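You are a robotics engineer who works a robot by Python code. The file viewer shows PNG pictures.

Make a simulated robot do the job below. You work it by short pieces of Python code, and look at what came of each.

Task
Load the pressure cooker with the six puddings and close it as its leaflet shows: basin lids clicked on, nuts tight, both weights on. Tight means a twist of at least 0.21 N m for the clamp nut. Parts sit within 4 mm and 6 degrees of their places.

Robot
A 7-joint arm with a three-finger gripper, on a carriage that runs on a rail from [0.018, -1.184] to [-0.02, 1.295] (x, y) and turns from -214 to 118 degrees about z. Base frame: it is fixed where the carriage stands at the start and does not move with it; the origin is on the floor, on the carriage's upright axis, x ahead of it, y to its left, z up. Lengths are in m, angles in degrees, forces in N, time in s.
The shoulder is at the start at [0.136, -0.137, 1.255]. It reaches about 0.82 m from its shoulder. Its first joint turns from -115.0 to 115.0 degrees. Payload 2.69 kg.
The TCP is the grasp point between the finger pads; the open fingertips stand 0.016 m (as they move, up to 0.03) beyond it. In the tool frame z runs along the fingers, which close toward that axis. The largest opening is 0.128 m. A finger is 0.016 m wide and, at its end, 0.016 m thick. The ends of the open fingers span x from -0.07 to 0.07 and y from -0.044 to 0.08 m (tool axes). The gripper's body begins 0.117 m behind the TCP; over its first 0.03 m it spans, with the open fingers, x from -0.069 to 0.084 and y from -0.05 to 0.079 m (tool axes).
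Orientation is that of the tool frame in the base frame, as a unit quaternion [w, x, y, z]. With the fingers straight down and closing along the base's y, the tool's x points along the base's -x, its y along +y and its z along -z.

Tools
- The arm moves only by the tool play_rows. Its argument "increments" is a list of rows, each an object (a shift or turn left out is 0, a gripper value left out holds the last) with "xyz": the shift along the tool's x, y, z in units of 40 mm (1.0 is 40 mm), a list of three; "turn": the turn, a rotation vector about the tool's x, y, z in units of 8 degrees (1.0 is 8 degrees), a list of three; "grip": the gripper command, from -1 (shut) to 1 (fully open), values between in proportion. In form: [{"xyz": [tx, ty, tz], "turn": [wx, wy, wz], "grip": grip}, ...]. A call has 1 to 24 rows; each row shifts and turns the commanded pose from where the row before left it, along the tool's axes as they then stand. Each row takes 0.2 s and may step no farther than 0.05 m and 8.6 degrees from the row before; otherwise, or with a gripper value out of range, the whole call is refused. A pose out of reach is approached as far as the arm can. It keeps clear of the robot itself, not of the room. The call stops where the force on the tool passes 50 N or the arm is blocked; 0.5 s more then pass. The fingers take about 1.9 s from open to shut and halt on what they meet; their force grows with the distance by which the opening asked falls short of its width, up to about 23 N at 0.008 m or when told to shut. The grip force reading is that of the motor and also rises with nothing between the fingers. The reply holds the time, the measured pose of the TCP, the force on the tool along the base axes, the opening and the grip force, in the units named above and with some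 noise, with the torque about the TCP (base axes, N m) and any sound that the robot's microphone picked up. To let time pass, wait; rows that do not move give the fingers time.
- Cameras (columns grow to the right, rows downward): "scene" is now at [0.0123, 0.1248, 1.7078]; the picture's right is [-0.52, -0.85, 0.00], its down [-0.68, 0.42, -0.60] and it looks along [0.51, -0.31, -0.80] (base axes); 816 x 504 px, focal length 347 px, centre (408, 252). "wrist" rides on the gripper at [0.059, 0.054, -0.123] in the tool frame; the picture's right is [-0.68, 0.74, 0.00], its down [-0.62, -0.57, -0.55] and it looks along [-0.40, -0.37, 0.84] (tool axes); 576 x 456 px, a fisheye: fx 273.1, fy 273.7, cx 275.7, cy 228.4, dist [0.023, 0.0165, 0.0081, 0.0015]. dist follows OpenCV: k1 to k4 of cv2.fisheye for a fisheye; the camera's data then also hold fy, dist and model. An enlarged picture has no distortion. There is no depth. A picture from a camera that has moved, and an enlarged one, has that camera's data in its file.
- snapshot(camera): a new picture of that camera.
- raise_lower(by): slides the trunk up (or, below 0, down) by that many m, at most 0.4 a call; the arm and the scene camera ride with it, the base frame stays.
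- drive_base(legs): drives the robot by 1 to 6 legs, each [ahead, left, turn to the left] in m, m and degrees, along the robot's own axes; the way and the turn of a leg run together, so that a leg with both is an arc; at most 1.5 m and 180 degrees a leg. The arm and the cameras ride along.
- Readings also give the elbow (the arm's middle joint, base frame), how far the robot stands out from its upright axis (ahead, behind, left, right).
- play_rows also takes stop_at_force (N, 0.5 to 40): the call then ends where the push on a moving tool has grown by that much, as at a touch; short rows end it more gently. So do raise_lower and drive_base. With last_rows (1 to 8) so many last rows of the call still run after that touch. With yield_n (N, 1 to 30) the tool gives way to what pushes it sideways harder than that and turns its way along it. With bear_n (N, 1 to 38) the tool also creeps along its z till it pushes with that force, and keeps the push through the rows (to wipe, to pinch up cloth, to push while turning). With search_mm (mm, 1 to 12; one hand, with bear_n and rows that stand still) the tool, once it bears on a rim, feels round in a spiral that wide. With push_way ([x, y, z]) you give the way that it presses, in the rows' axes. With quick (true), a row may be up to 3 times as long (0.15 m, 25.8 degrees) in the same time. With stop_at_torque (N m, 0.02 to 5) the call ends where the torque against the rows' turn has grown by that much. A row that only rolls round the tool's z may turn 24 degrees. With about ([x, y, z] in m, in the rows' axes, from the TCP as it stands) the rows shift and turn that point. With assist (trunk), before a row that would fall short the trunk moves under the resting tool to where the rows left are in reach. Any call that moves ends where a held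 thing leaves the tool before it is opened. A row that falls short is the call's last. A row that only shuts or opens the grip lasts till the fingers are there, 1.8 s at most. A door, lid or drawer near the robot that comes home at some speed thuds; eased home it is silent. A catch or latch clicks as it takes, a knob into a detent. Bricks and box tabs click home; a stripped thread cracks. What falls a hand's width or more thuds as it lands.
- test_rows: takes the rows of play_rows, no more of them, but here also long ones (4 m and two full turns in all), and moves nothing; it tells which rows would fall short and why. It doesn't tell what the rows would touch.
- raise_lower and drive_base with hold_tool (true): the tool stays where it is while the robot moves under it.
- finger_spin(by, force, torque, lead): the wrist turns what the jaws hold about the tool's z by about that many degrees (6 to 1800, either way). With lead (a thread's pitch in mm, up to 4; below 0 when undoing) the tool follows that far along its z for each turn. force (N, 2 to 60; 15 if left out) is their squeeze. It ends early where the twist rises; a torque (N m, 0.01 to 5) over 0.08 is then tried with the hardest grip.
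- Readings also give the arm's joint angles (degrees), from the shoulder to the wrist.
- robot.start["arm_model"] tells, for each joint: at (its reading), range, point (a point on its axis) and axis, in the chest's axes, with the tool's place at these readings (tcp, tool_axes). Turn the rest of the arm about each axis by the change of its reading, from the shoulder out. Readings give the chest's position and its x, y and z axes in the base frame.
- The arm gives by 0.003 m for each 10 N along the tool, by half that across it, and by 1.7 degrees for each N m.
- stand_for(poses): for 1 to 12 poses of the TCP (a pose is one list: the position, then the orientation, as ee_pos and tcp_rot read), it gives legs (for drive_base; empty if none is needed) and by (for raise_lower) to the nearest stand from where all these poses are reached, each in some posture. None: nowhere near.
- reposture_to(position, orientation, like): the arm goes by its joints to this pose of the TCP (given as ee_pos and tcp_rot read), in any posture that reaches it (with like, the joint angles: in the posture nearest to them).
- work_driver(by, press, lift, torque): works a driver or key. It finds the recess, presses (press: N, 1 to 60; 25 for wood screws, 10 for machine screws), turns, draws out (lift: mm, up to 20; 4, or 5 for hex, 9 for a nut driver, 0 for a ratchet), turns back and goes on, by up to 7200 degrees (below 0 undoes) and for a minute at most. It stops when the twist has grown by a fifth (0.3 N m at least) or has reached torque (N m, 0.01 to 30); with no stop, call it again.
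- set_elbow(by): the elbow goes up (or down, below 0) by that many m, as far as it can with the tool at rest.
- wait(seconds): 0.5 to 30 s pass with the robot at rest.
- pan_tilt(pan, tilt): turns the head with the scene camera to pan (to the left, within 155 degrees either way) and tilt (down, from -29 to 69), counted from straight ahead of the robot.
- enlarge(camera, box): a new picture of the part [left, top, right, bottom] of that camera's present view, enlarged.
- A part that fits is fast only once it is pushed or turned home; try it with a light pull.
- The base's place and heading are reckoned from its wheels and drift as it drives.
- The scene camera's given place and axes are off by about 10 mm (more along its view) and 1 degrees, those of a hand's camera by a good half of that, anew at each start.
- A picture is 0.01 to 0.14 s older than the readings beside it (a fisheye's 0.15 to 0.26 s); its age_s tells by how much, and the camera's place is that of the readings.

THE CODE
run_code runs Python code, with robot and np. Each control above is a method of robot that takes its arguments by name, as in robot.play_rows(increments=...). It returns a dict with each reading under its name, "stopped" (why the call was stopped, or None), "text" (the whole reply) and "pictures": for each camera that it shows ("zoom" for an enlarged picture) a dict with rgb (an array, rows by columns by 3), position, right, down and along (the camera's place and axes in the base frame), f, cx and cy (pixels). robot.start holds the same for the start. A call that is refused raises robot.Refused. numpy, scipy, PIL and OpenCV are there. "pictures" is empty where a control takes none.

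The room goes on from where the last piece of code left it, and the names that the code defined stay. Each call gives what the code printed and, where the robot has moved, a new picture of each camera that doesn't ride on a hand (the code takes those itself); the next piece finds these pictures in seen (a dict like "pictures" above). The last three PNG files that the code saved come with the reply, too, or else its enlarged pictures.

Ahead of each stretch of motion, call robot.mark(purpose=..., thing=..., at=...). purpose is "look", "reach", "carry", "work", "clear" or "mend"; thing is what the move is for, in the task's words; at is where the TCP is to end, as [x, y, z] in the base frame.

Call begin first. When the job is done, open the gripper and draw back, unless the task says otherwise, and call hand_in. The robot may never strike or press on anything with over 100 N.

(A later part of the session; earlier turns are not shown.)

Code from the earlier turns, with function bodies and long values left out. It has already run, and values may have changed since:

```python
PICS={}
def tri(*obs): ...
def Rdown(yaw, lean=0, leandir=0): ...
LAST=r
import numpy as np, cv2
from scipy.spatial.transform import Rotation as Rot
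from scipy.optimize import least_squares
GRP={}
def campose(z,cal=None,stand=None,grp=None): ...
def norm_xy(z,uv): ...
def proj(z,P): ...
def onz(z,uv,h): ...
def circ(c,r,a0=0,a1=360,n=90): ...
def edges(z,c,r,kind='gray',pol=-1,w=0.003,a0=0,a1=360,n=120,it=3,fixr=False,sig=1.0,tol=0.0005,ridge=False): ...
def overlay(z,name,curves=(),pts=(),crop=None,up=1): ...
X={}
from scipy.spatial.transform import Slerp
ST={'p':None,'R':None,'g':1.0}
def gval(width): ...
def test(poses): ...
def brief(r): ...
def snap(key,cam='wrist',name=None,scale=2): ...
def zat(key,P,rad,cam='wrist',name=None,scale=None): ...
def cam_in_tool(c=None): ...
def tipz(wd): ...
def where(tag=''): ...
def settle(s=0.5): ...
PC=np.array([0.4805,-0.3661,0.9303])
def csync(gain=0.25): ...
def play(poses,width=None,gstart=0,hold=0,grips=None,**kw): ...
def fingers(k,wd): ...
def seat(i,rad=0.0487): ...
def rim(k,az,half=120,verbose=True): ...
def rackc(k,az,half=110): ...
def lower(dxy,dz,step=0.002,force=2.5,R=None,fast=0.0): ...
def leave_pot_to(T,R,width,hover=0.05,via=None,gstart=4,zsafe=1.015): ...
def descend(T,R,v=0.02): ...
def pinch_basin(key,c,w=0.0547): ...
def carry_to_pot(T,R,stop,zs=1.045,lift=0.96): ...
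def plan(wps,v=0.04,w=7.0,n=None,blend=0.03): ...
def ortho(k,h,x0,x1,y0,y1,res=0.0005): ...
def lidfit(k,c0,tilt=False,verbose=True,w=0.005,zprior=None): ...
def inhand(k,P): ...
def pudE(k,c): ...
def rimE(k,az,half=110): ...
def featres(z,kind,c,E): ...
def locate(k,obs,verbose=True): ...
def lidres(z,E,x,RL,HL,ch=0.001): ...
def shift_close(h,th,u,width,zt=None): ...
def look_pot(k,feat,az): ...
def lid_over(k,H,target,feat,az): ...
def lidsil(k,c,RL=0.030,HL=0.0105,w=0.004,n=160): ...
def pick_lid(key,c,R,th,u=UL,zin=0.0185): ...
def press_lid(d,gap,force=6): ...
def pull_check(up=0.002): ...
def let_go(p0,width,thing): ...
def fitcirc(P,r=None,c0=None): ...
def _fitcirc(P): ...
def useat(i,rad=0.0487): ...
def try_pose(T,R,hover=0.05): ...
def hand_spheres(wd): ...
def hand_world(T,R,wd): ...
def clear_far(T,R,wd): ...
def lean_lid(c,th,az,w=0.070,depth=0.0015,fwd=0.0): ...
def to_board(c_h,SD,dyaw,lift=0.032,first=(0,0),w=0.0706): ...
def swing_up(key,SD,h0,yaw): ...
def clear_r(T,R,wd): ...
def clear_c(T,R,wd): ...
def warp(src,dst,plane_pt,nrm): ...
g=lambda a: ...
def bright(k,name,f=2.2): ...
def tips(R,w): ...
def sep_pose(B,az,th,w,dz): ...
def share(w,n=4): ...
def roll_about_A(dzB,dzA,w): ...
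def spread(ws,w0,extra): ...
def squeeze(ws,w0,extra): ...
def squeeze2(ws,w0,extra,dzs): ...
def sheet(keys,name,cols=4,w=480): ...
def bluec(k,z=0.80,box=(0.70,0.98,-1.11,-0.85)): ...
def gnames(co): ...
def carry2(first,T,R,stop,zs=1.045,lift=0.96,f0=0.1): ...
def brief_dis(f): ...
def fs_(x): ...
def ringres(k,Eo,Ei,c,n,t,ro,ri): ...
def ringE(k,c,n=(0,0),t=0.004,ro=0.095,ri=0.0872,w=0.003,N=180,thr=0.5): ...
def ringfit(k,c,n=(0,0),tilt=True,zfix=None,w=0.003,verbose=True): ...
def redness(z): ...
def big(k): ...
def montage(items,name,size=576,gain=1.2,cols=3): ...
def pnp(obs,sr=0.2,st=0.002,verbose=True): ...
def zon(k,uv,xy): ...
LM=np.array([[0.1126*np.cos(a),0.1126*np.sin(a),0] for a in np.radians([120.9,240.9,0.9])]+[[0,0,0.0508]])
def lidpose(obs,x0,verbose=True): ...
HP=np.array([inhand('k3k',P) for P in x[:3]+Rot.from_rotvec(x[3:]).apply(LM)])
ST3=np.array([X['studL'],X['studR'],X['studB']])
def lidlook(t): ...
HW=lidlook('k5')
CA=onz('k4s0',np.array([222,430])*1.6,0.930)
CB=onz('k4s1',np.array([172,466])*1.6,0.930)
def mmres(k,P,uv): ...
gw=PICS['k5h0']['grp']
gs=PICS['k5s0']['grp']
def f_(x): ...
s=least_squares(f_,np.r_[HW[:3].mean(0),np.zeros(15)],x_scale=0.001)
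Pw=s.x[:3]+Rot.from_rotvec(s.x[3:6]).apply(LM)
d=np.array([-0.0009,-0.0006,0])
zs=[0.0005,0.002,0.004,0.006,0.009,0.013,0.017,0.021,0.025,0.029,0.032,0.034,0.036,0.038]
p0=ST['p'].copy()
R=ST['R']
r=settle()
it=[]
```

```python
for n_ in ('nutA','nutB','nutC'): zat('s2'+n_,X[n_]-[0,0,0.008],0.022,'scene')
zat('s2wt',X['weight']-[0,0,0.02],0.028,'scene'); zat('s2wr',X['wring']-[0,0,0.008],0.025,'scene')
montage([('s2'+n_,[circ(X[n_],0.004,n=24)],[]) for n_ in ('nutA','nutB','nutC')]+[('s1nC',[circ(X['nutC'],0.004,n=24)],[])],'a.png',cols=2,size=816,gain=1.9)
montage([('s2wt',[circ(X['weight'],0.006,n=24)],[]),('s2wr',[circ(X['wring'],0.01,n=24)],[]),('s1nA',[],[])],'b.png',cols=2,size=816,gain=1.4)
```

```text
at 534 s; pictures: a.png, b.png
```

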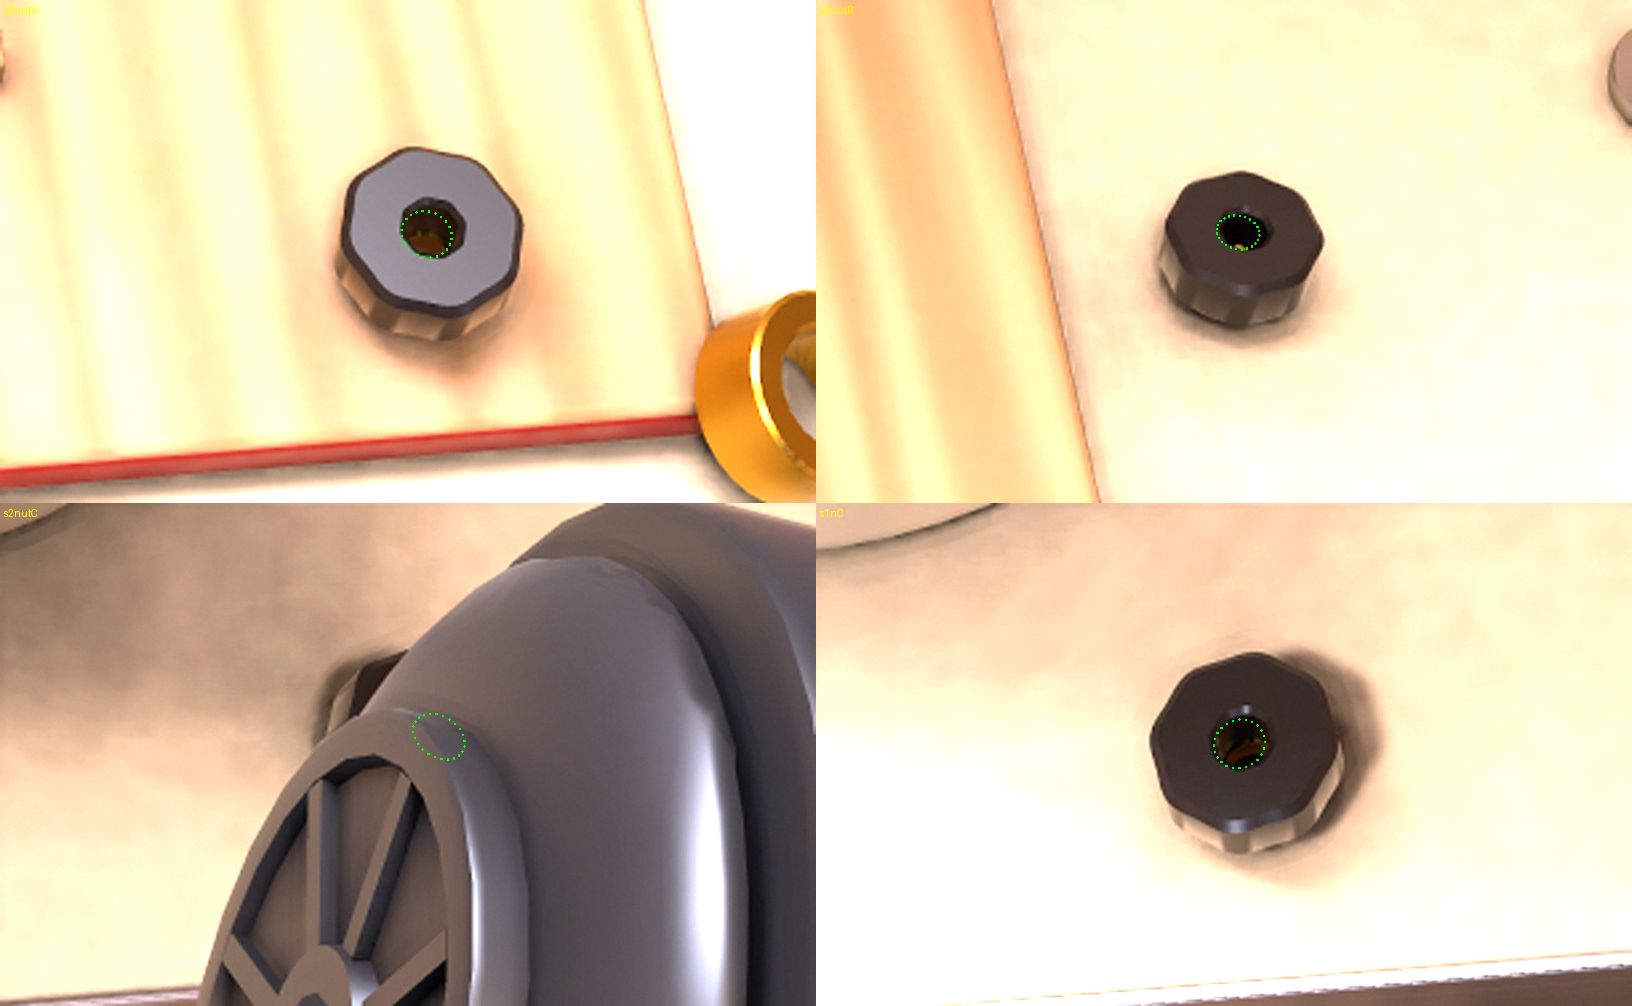

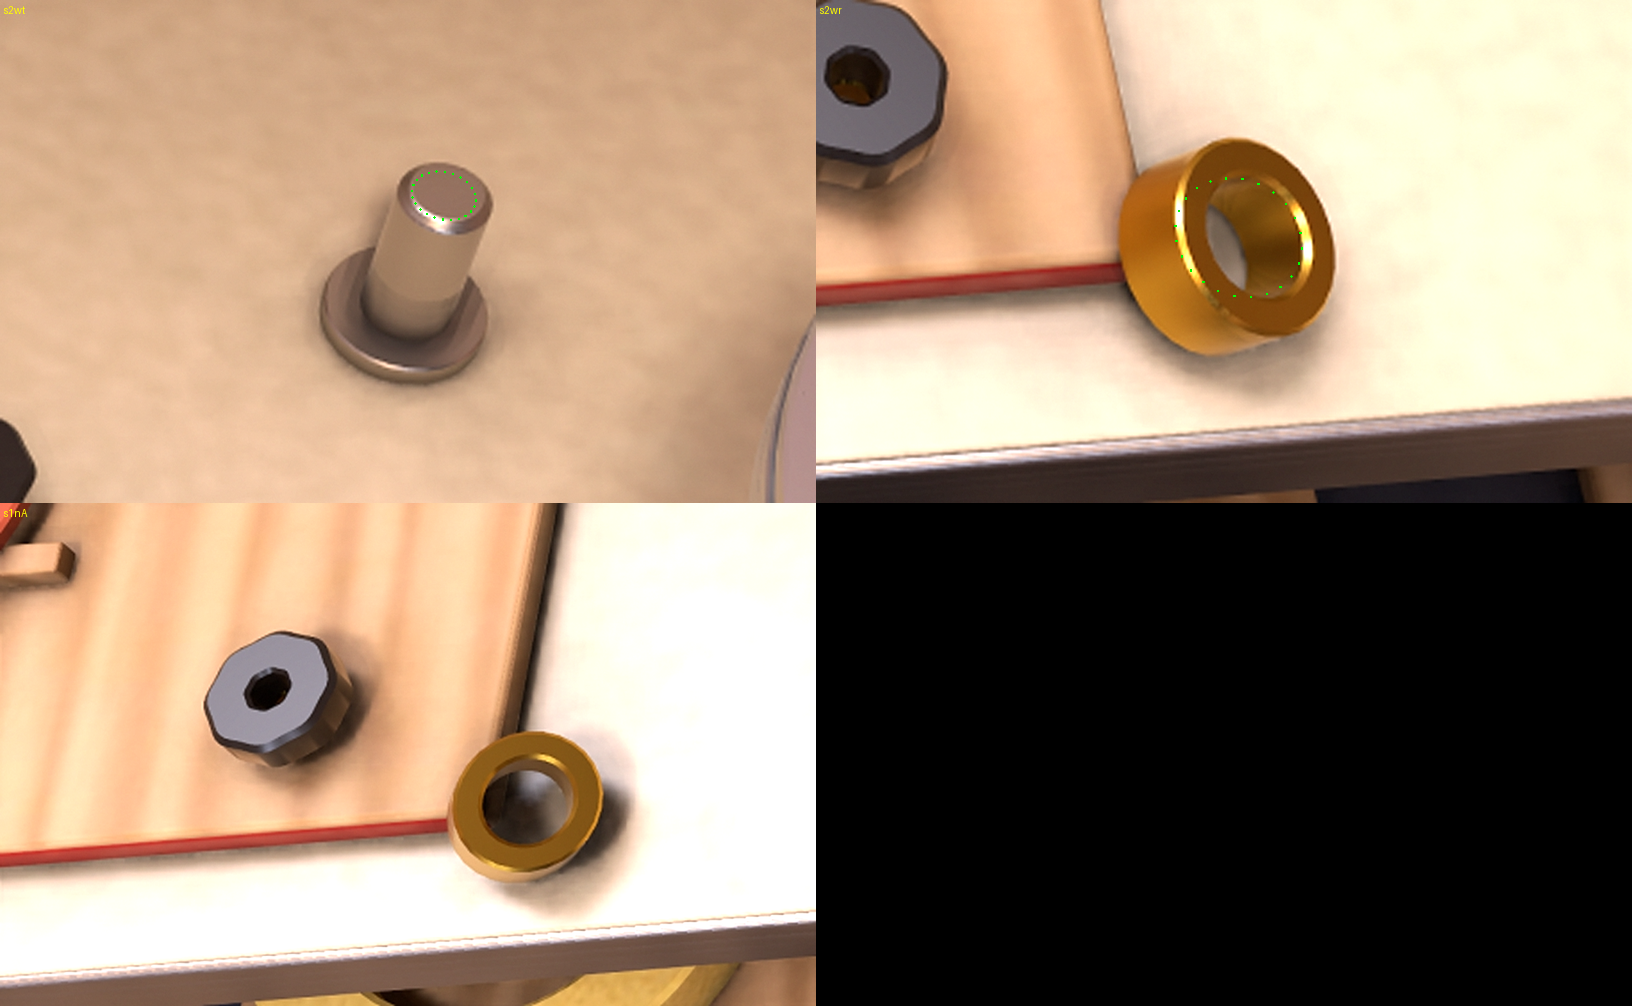

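```python
NA=tri(('s2nutA',np.array([433,229])*1.6),('s1nA',np.array([268,186])*1.6)); WR=tri(('s2wr',np.array([434,236])*1.6),('s1nA',np.array([529,299])*1.6)); print(NA,WR)
NB=onz('s2nutB',np.array([428,230])*1.6,0.801); NC=onz('s1nC',np.array([428,233])*1.6,0.801); print(NB,NC)
print('across',np.linalg.norm(onz('s2nutB',np.array([348,232])*1.6,0.799)-onz('s2nutB',np.array([508,240])*1.6,0.799)))
print('knob bottom',zon('s2nutB',np.array([424,329])*1.6,NB[:2]+np.array([-0.0145,0.0025])))
print('board edge',onz('s2nutB',np.array([183,0])*1.6,0.792),onz('s2nutB',np.array([285,500])*1.6,0.792))
for k,uv in (('s2nutA',[(412,148),(474,158),(523,224),(508,287),(452,318),(380,300),(340,240),(350,182)]),('s2nutB',[(425,171),(482,190),(508,240),(482,283),(424,294),(364,268),(348,228),(372,184)]),('s1nC',[(438,149),(495,176),(522,232),(495,300),(424,331),(358,304),(334,237),(372,172)])):
    c_={'s2nutA':NA[0],'s2nutB':NB,'s1nC':NC}[k]; Q=np.array([onz(k,np.array(u)*1.6,c_[2]-0.0015) for u in uv])-c_
    a=np.arctan2(Q[:,1],Q[:,0]); print(k,np.degrees(np.angle(np.exp(8j*a).mean())/8).round(1),np.linalg.norm(Q[:,:2],axis=1).round(4))
def clear_pot(T,R,w):
    P,rr=hand_world(T,R,w); d=np.linalg.norm(P[:,:2]-PC[:2],axis=1)
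    cyl=lambda d,r,z: (np.sqrt(np.maximum(d-r,0)**2+np.maximum(P[:,2]-z,0)**2)-rr).min()
    st=min(cyl(np.linalg.norm(P[:,:2]-s[:2],axis=1),0.018,0.967) for s in ST3)
    hd=min(cyl(np.linalg.norm(P[:,:2]-(PC[:2]+[dx,dy]),axis=1),0.02,0.92) for dx in (-0.022,0,0.022) for dy in (-0.13,0.13))
    return np.round(np.array([min(cyl(d,0.1,0.944),cyl(d,0.085,0.958),cyl(d,0.02,0.995)),st,hd,clear_far(T,R,w)[0]/1000])*1000,1)
for n_,c_ in (('B',NB),('A',NA[0]),('C',NC),('W',X['weight'])):
    print(n_,[(y,clear_pot(c_+[0,0,0.017],Rdown(y),0.045).min()) for y in range(-90,151,30)])
```

```text
(array([ 0.3619, -0.1038,  0.813 ]), array([0.0002, 0.0002])) (array([ 0.3355, -0.1642,  0.8013]), array([0.0004, 0.0004]))
[ 0.6202 -0.1826  0.801 ] [ 0.3478 -0.4428  0.801 ]
across 0.030042665356749418
knob bottom 0.789799999999999
board edge [ 0.686  -0.1474  0.792 ] [ 0.567  -0.1478  0.792 ]
s2nutA 3.5 [0.0151 0.0154 0.0149 0.0144 0.0144 0.0146 0.0148 0.0153]
s2nutB -10.7 [0.0152 0.0158 0.0152 0.0145 0.014  0.0149 0.0148 0.0151]
s1nC -3.3 [0.0145 0.014  0.0146 0.0151 0.0154 0.0151 0.015  0.0145]
B [(-90, np.float64(55.5)), (-60, np.float64(55.5)), (-30, np.float64(55.5)), (0, np.float64(55.5)), (30, np.float64(40.8)), (60, np.float64(14.2)), (90, np.float64(15.6)), (120, np.float64(27.7)), (150, np.float64(55.5))]
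A [(-90, np.float64(92.0)), (-60, np.float64(92.0)), (-30, np.float64(92.0)), (0, np.float64(92.0)), (30, np.float64(92.0)), (60, np.float64(92.0)), (90, np.float64(92.0)), (120, np.float64(65.9)), (150, np.float64(41.3))]
C [(-90, np.float64(-28.0)), (-60, np.float64(-9.4)), (-30, np.float64(-5.7)), (0, np.float64(-5.7)), (30, np.float64(-5.7)), (60, np.float64(-5.7)), (90, np.float64(-5.7)), (120, np.float64(-5.7)), (150, np.float64(-5.7))]
W [(-90, np.float64(26.6)), (-60, np.float64(29.7)), (-30, np.float64(31.6)), (0, np.float64(29.7)), (30, np.float64(23.3)), (60, np.float64(4.8)), (90, np.float64(-19.5)), (120, np.float64(5.4)), (150, np.float64(26.6))]
at 534 s; pictures: none, as the robot has not moved
```

```python
csync(); p0=ST['p'].copy(); R0=ST['R']
robot.mark(purpose='clear',thing='pot lid',at=[p0[0],p0[1],1.04])
ST['g']=gval(0.048); r=play([(p0,R0)]*3,grips=[gval(0.048),None,None])
R=Rdown(42); TN=np.r_[NB[:2]+[0,0.001],0.788+tipz(0.03)]
robot.mark(purpose='reach',thing='clamp nut',at=TN.tolist())
p=plan([(np.r_[p0[:2],1.045],None),(np.array([0.61,-0.195,1.04]),Rdown(38)),(TN+[0,0,0.12],R),(TN+[0,0,0.03],R)],blend=0.035); print(len(p),test(p),np.min([clear_pot(q,R_,0.045) for q,R_ in p[3:]],0))
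r=play(p,width=0.042,gstart=4); settle(); where()
zat('n1',NB,0.03); montage([('n1',[circ(NB,0.005,n=30),circ(NB-[0,0,0.0015],0.015,n=60)],[])],'a.png',size=1152,gain=1.5)
zat('n1s',np.r_[PC[:2],0.95],0.14,'scene','n1s.png')
```

```text
t 535.5 p [ 0.4806 -0.3679  0.9902] err [ 0.5 -2.3  0.8] [0.03 0.03 0.07] F [-0.3, -0.7, -0.3] T [0.03, 0.0, 0.01] w 0.0479 gf 0.1 q [60, -39, 32, 106, -13, 49, -54] chest z 1.1925 ['mean force: [0.04, -0.03, -0.97]', "joints allow a turn about the tool's z of: [240.0, -120.0]"]
13 every row is in reach [36.3 67.4 49.2 62.6]
t 538.6 p [ 0.6215 -0.1825  0.8449] err [ 1.3 -0.9 -1.9] [0.07 0.15 0.09] F [-0.4, -0.7, -0.1] T [0.06, -0.02, 0.01] w 0.0422 gf 0.1 q [38, -40, 62, 81, -11, 42, -51] chest z 1.1901 ["joints allow a turn about the tool's z of: [230.0, -120.0]"]
 cam pose [ 0.6195 -0.1822  0.8461] yaw,lean x,y [41.98 -0.01  0.1 ] err mm [-0.6 -0.5 -0.7] [ 0.1   0.01 -0.02]
at 539 s; pictures: scene, a.png, n1s.png
```

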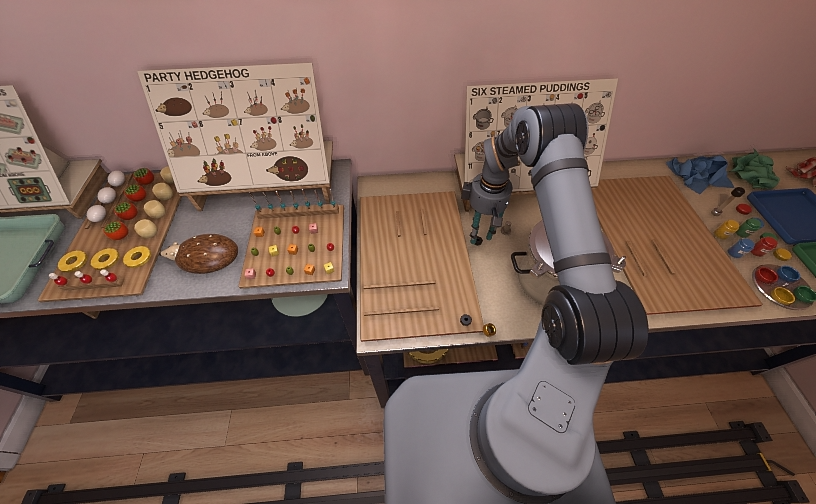

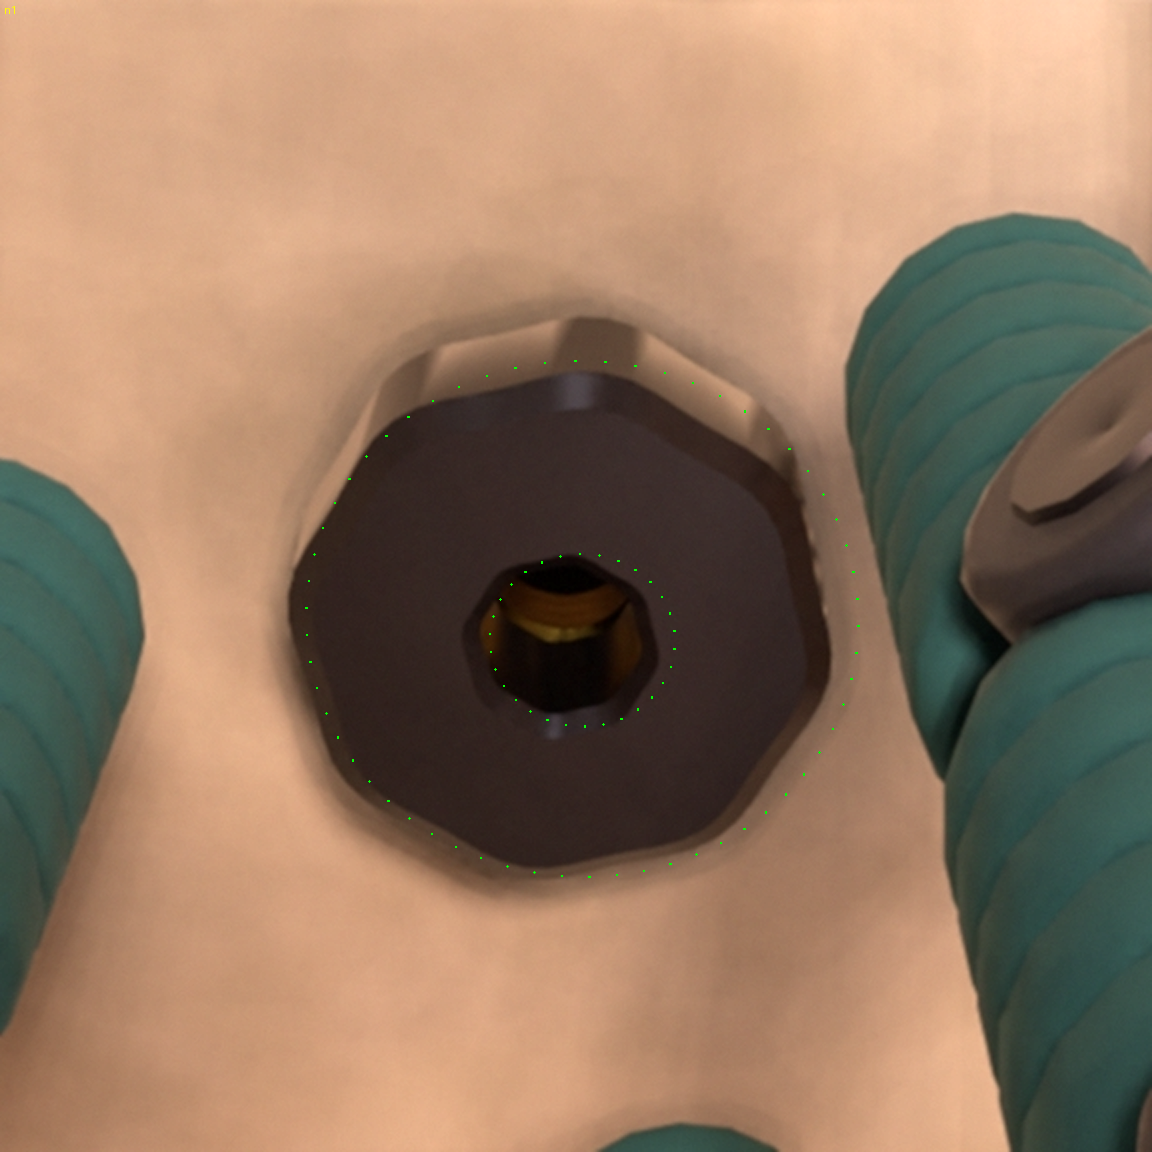

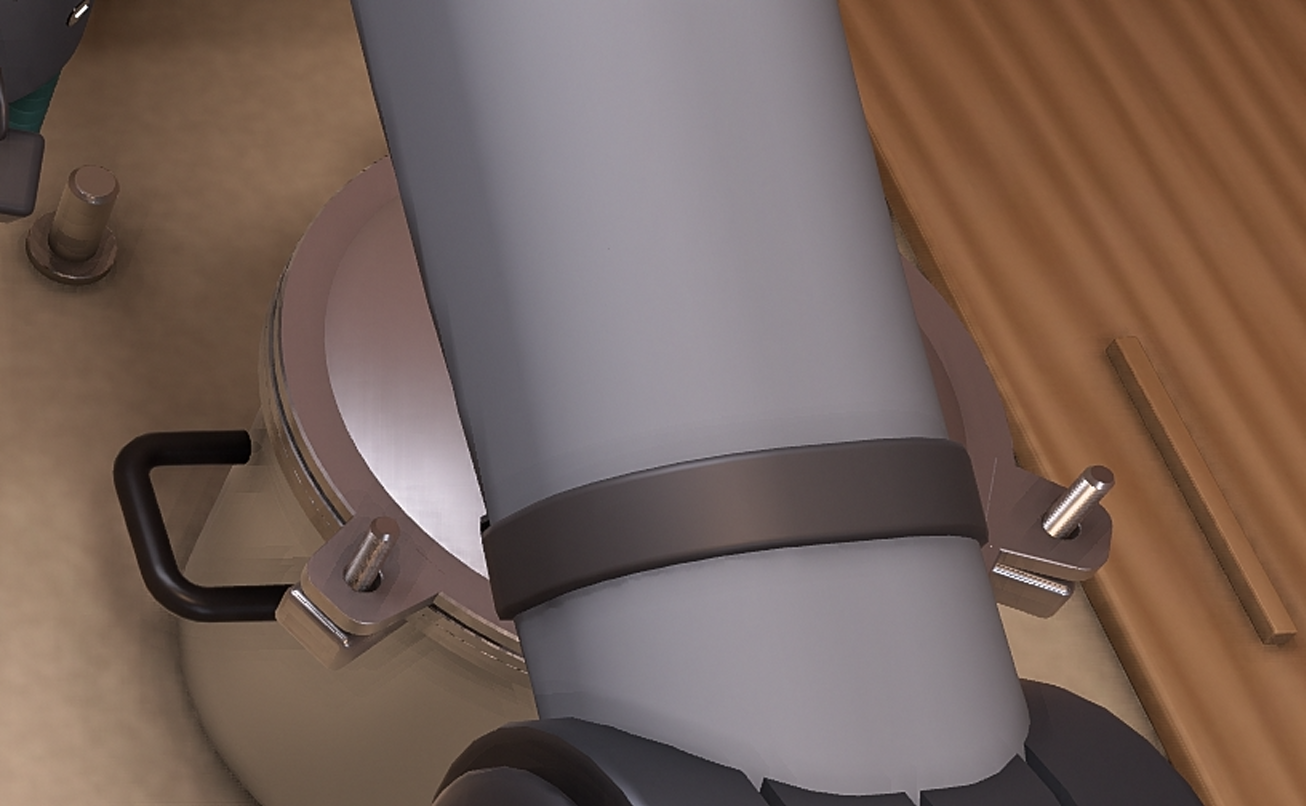

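```python
c=onz('n1',(560,645),0.800); h=inhand('n1',c); print(c,h)
csync(); P=ST['p']+ST['R'].apply(h-[0,0,0.0168])
descend(P,R); settle(); where()
zat('n2',c,0.03); montage([('n2',[circ(c,0.0053,n=30),circ(c-[0,0,0.0015],0.015,n=60)],[])],'a.png',size=1152,gain=1.5)
```

```text
[ 0.6208 -0.1839  0.8   ] [-0.0005 -0.001   0.0461]
t 540.1 p [ 0.6213 -0.1837  0.8164] err [ 0.7 -1.1 -0.4] [0.11 0.04 0.09] F [-1.2, 0.2, 0.9] T [0.01, -0.03, 0.01] w 0.0422 gf 0.0 q [37, -39, 67, 79, -10, 39, -50] chest z 1.1901 ["joints allow a turn about the tool's z of: [220.0, -120.0]"]
 cam pose [ 0.6198 -0.1828  0.8153] yaw,lean x,y [42.06 -0.02 -0.01] err mm [-0.8 -0.2 -1.5] [-0.01  0.02  0.06]
at 541 s; pictures: scene, a.png
```

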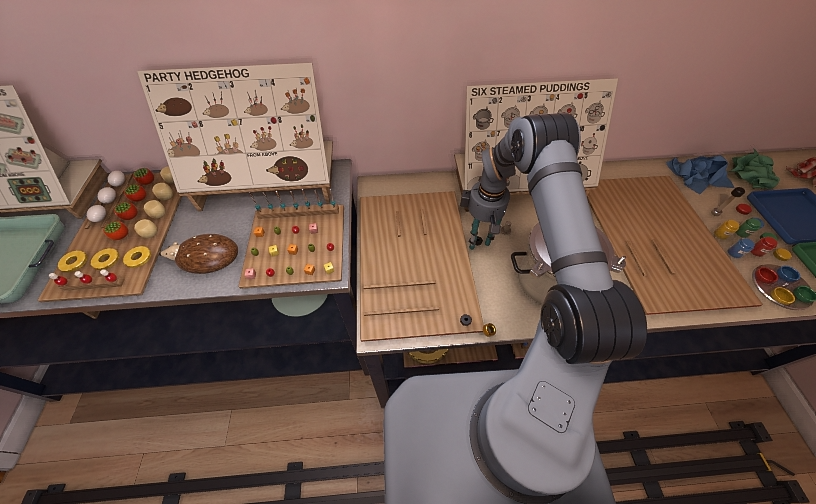

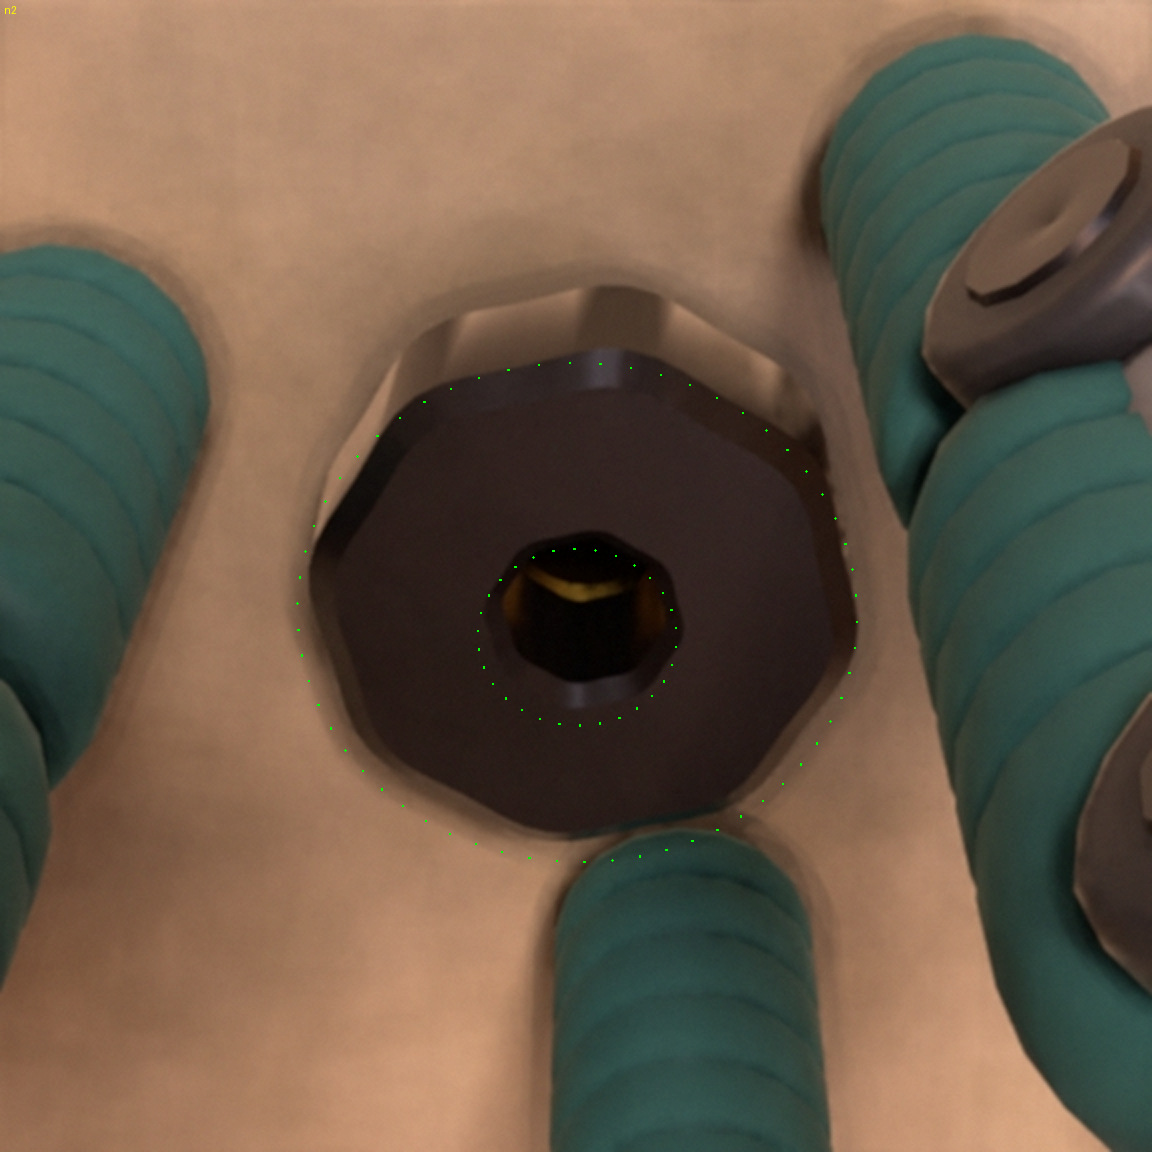

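```python
print(inhand('n2',onz('n2',(584,619),0.7985)))
ST['g']=-1; r=play([(ST['p'],R)]*4,grips=[-1,None,None,None]); r=settle(); brief(r)
zat('n3',c,0.03); montage([('n3',[],[])],'b.png',size=1152,gain=1.5)
assert LAST['gripper_force']>15 and 0.024<LAST['grip_width']<0.032
def carry_nut(stud,Rs,gap=0.022,thing='clamp nut'):
    csync(); p0=ST['p'].copy(); R0=ST['R']; T=np.r_[stud[:2]+[0,0.0012],stud[2]+gap+0.037]
    robot.mark(purpose='carry',thing=thing,at=(T-[0,0,gap+0.004]).tolist())
    d=(T-p0)[:2]; Rm=Slerp([0,1],Rot.concatenate([R0,Rs]))([0.25,0.6])
    p=plan([(p0+[0,0,0.09],None),(np.r_[p0[:2]+d*0.08,1.0],Rm[0]),(np.r_[p0[:2]+d*0.45,1.045],Rm[1]),(np.r_[T[:2],1.045],Rs),(T,Rs)],blend=0.03)
    t=test(p); print(len(p),t,np.min([clear_pot(q,R_,0.03) for q,R_ in p],0)); assert t.startswith('every')
    r=play(p); settle(); return where()
p_,R_=carry_nut(X['studB'],Rdown(42))
zat('n4',X['studB']+[0,0,0.02],0.035); montage([('n4',[circ(X['studB'],0.003,n=30),circ(p_-[0,0.001,0.0168],0.0053,n=30)],[])],'a.png',size=1152,gain=1.3)
zat('n4s',X['studB']+[0,0,0.015],0.04,'scene','n4s.png')
```

```text
[-0.0007  0.0002  0.0168]
t 541.9 p [ 0.621  -0.184   0.8163] err [ 0.4 -1.4 -0.5] [0.11 0.04 0.09] F [0.4, -0.2, 0.1] T [0.0, 0.01, 0.04] w 0.0289 gf 22.9 q [37, -39, 67, 80, -10, 39, -50] chest z 1.1901 ['mean force: [0.12, -0.16, 0.02]', "joints allow a turn about the tool's z of: [220.0, -120.0]"]
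t 542.4 p [ 0.621  -0.184   0.8163] err [ 0.4 -1.4 -0.5] [0.11 0.04 0.09] F [-0.9, 0.0, 0.4] T [-0.01, 0.0, 0.0] w 0.0289 gf 22.8 q [37, -39, 67, 80, -10, 39, -50] chest z 1.1901 ['mean force: [-0.08, 0.03, 0.05]']
11 every row is in reach [37.6 26.5 40.2 66.7]
t 545.1 p [ 0.596  -0.3627  1.0236] err [ 2.9  0.6 -2.1] [0.11 0.04 0.09] F [-0.5, 0.4, 0.0] T [-0.03, 0.03, 0.0] w 0.0289 gf 23.2 q [43, -24, 43, 73, -21, 75, -83] chest z 1.1901 ["joints allow a turn about the tool's z of: [260.0, -90.0]"]
 cam pose [ 0.594  -0.3605  1.0243] yaw,lean x,y [42.13 -0.    0.11] err mm [ 0.9  2.8 -1.4] [0.11 0.   0.13]
at 546 s; pictures: scene, b.png, a.png, n4s.png
```

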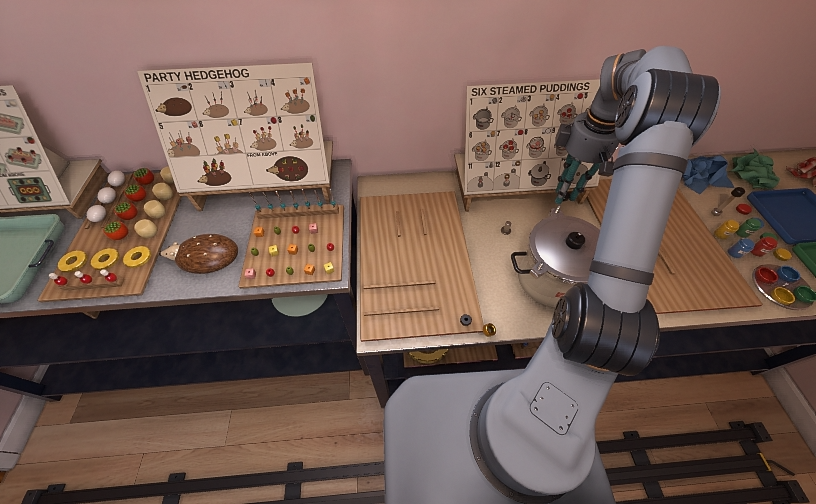

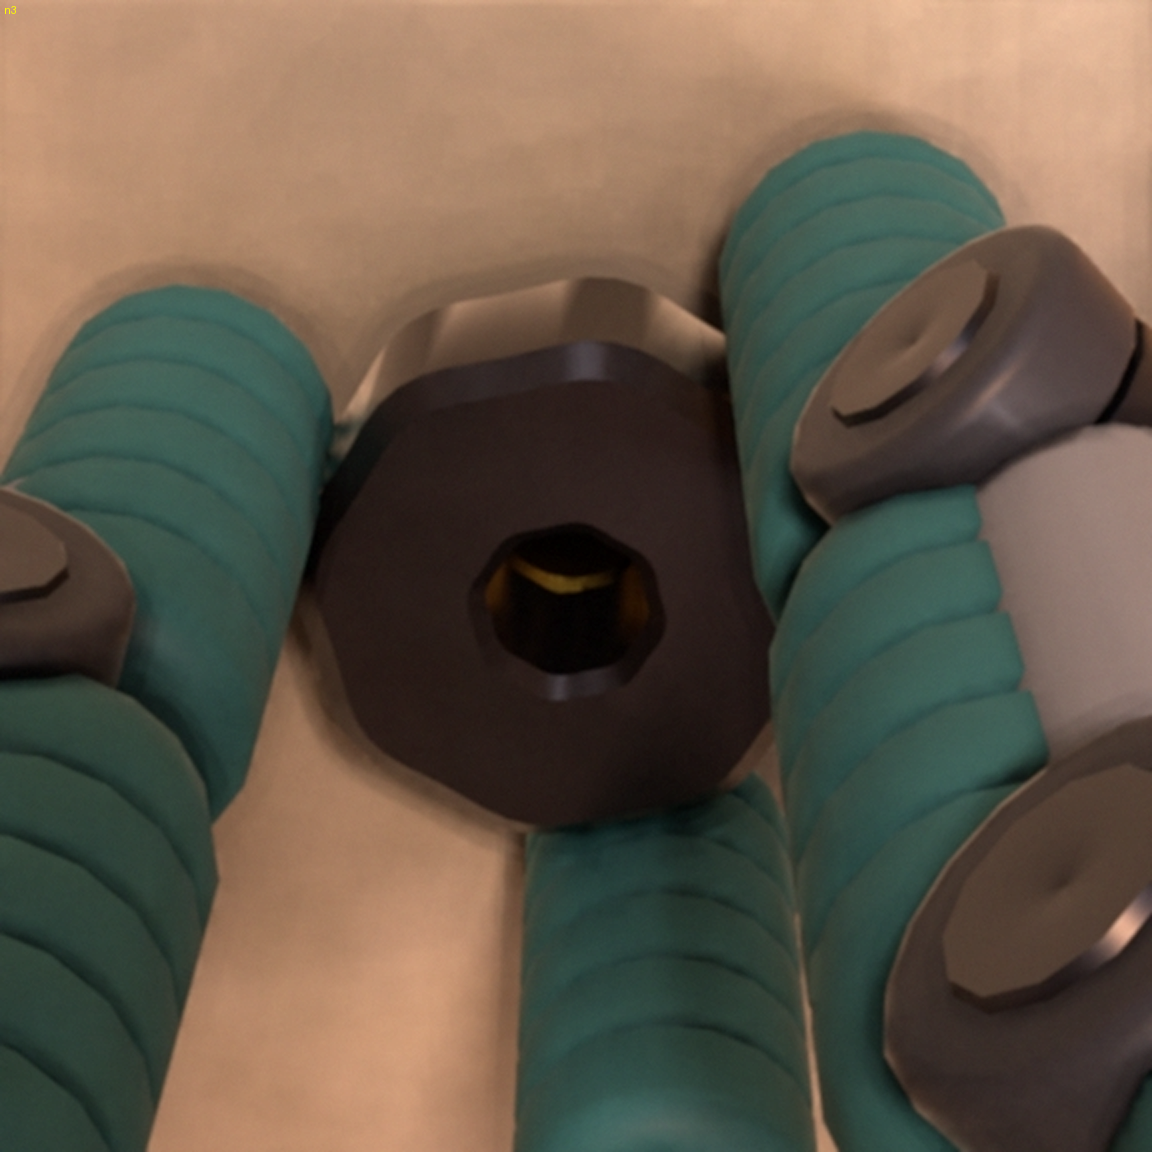

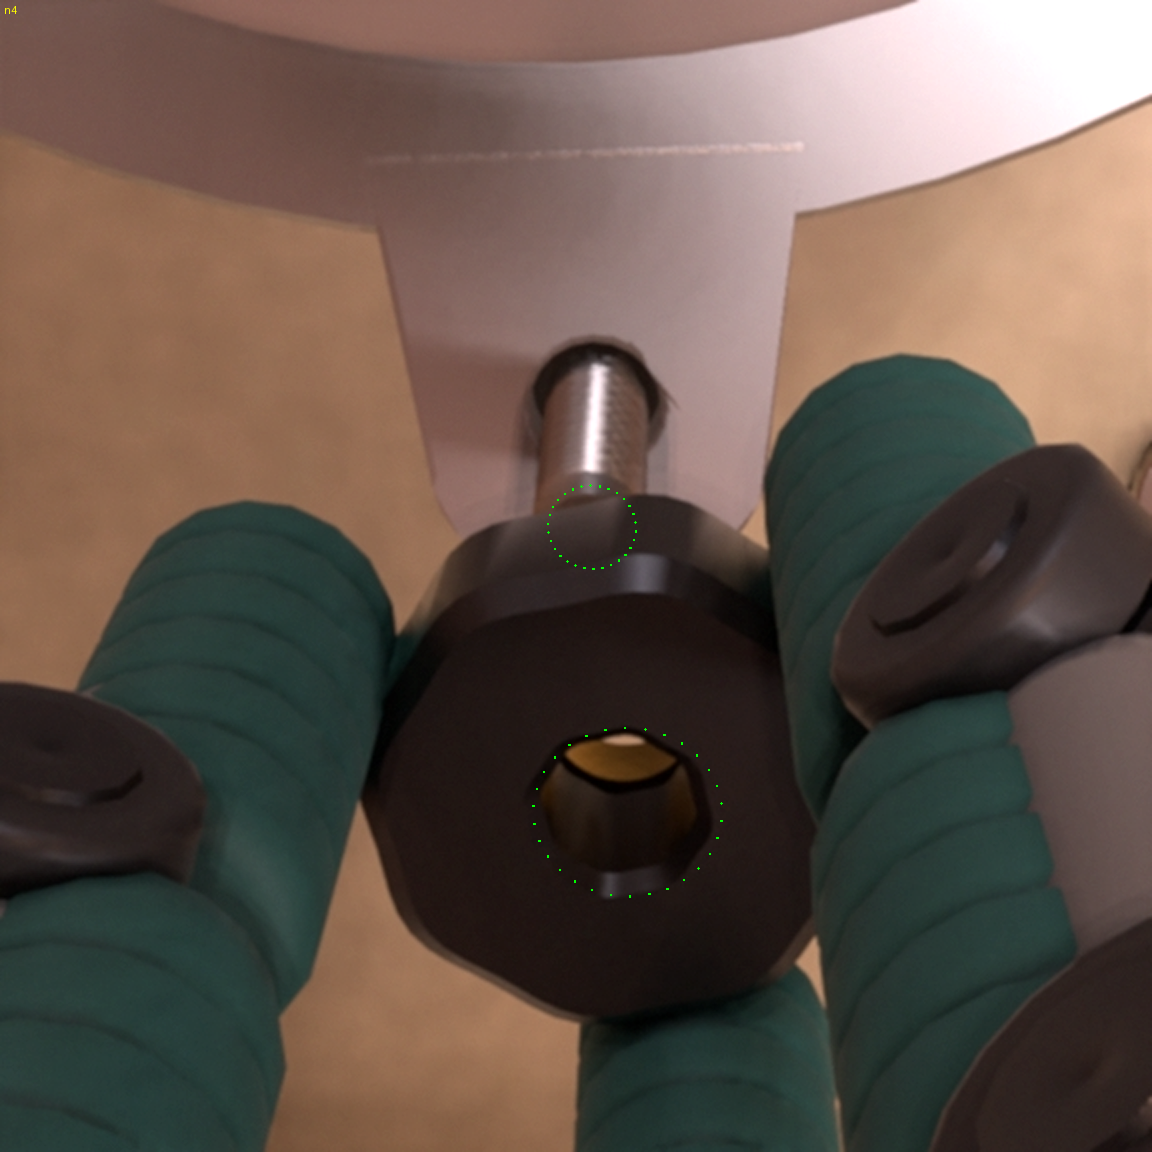

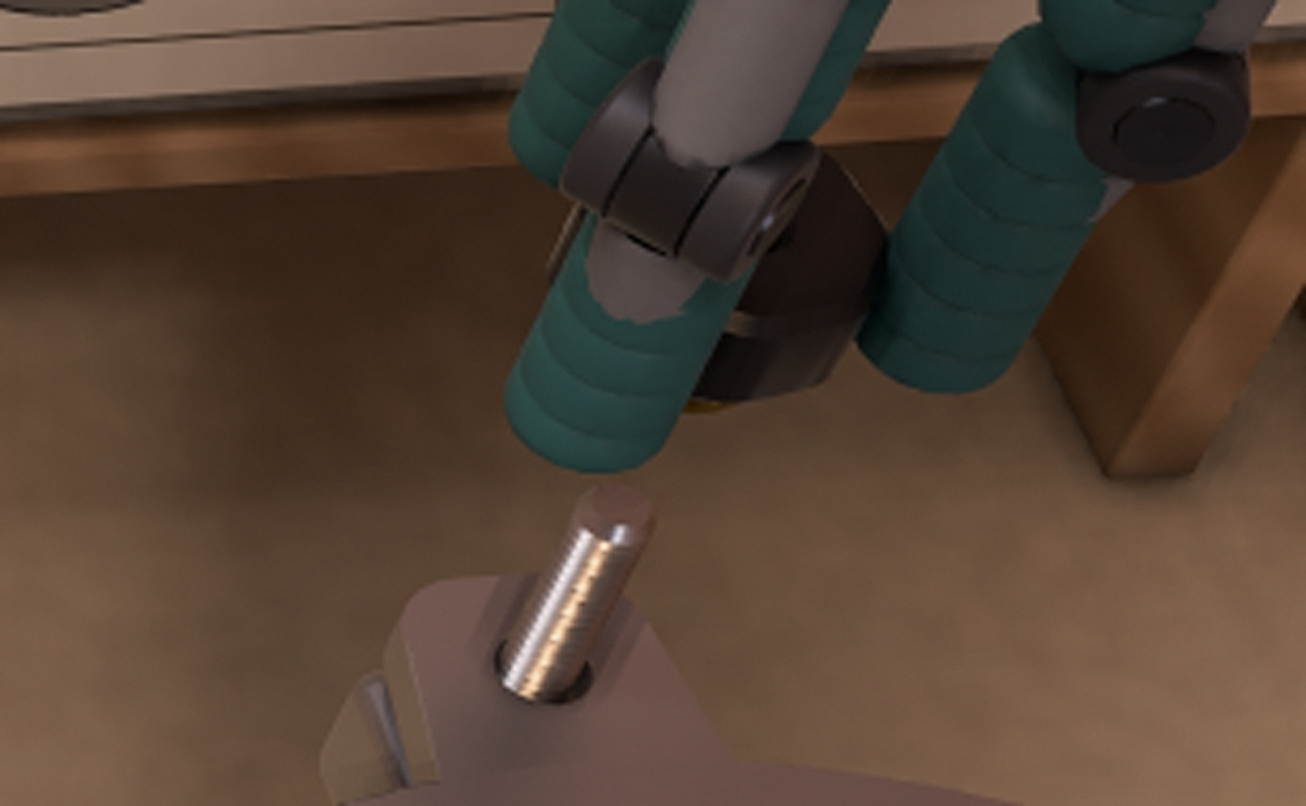

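```python
pnp([('k7h0',X['studL'],(610,640)),('k7h1',X['studR'],(464,742)),('k7h2',X['studB'],(612,772))])
def fromhand(k,H):
    p,Rc=campose(k); o,Rt=cam_in_tool(); return p+(np.atleast_2d(H)-o)@Rt@Rc.T
LP=fromhand('k7h0',HP); print(LP,(LP[:3]-ST3)*1000)
VT=LP[3].copy()
snap('n4w','wrist','n4w.png'); print(proj('n4w',VT))
```

```text
pose fix [ 0.    0.3  -0.08] [0.71 0.34 1.21] res mm [ 0.05  0.   -0.01  0.05 -0.05 -0.06]
[[ 0.4218 -0.2699  0.9439]
 [ 0.425  -0.4649  0.9427]
 [ 0.5923 -0.3647  0.9428]
 [ 0.4799 -0.3668  0.9939]] [[ -1.1663  -0.6867 -22.7787]
 [ -0.9052   0.231  -23.9756]
 [ -0.8407  -0.1904 -23.8448]]
[[508.8397 -24.1974]]
at 546 s; pictures: n4w.png
```

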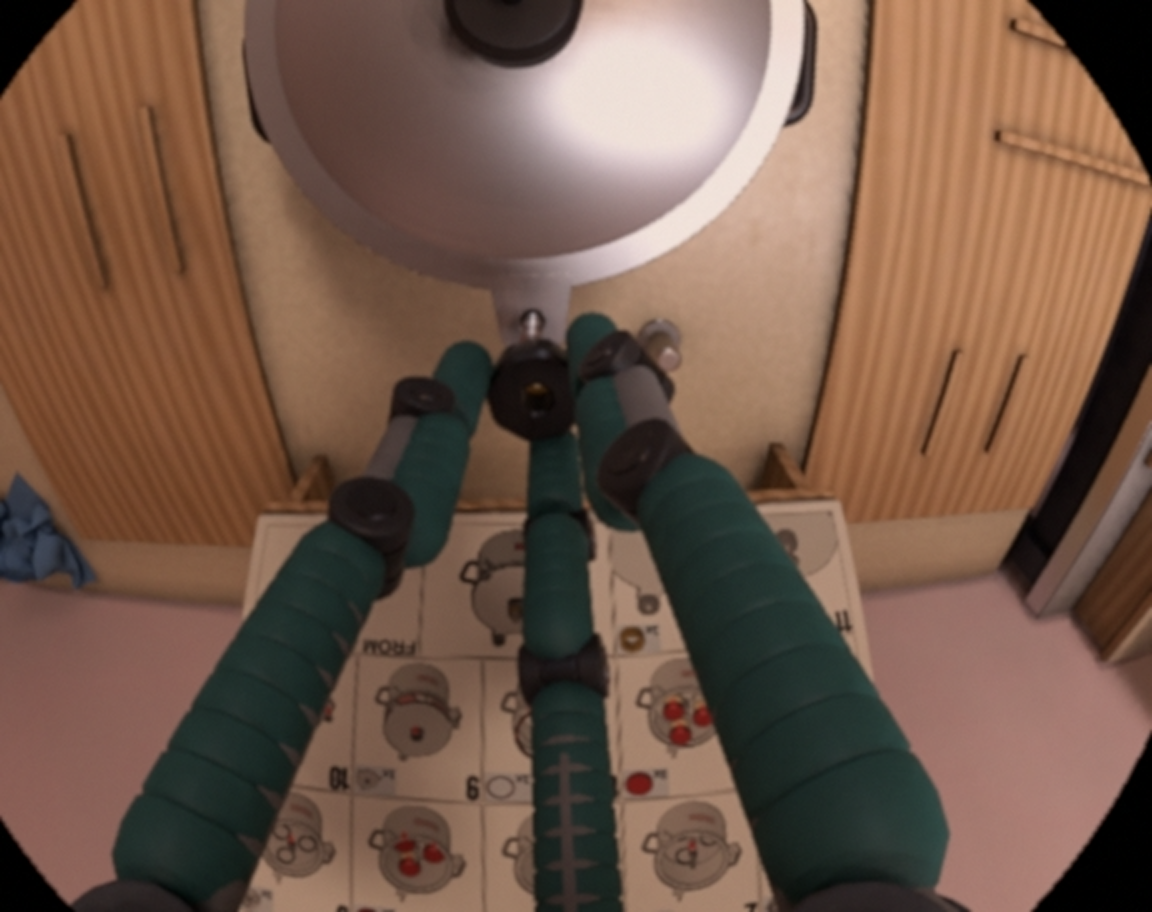

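```python
PL=LP[:3].mean(0); print(PL)
def lidrim(k,a0,a1):
    cc,rr,E,m=edges(k,PL-[0,0,0.001],0.1002,kind='red',pol=1,w=0.003,a0=a0,a1=a1,n=60,fixr=True); return cc,rr,E,m
def fixpot(kz,studpt,stud,kw,arcs):
    g=PICS[kz]['grp']; GRP.pop(g,None); E=np.vstack([lidrim(kw,*a)[2] for a in arcs])
    def f(x):
        GRP[g]=x; z=PICS[kw]; p,Rc=campose(z); D=norm_xy(z,E)@Rc.T; P=p+D*((PL[2]-0.001-p[2])/D[:,2])[:,None]
        return np.r_[(np.linalg.norm(P[:,:2]-PL[:2],axis=1)-0.1002)/0.0003*np.sqrt(8/len(E)),mmres(kz,stud,studpt)/0.15,x[:3]/np.radians(0.2),x[3:]/0.002]
    s=least_squares(f,np.zeros(6),x_scale=0.001,loss='soft_l1'); f(s.x); print('fix',np.degrees(s.x[:3]).round(2),(s.x[3:]*1000).round(2),len(E),'res',np.abs(s.fun[:len(E)]).mean().round(2),s.fun[len(E):len(E)+2].round(2)); return E
def nutpos(k,uv,hz=0.0168):
    z=PICS[k]; p,Rc=campose(z); o,Rt=cam_in_tool(); d=Rt@norm_xy(z,np.array([uv],float))[0]; H=o+d*(hz-o[2])/d[2]
    return fromhand(k,H)[0],H
GRP.pop(PICS['n4']['grp'],None)
c,H=nutpos('n4',(620,813)); print('raw',(onz('n4',(591,539),0.9667)-c)*1000,H)
E=fixpot('n4',(591,539),X['studB'],'n4w',[(-80,-12),(14,80)]); c,H=nutpos('n4',(620,813)); print('fixed',(X['studB']-c)*1000)
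overlay('n4w','a.png',pts=[E])
print(proj('n4s',X['studB']),proj('n4s',c),proj('n4s',c-[0,0,0.02]))
montage([('n4s',[circ(X['studB'],0.003,n=30),circ(c-[0,0,0.0015],0.015),circ(c-[0,0,0.011],0.015),circ(c-[0,0,0.02],0.008)],[])],'b.png',size=1306,gain=1.6)
```

```text
[ 0.4797 -0.3665  0.9431]
raw [ -0.003   -2.6232 -40.7978] [ 0.0001 -0.0001  0.0168]
fix [-0.07  0.04  0.04] [-1.58  0.35  2.56] 83 res 0.4 [ 0.06 -0.71]
fixed [  0.876   -2.7596 -43.357 ]
[[611.3575 513.3088]] [[742.5648 218.0824]] [[669.3661 360.9286]]
at 546 s; pictures: a.png, b.png
```

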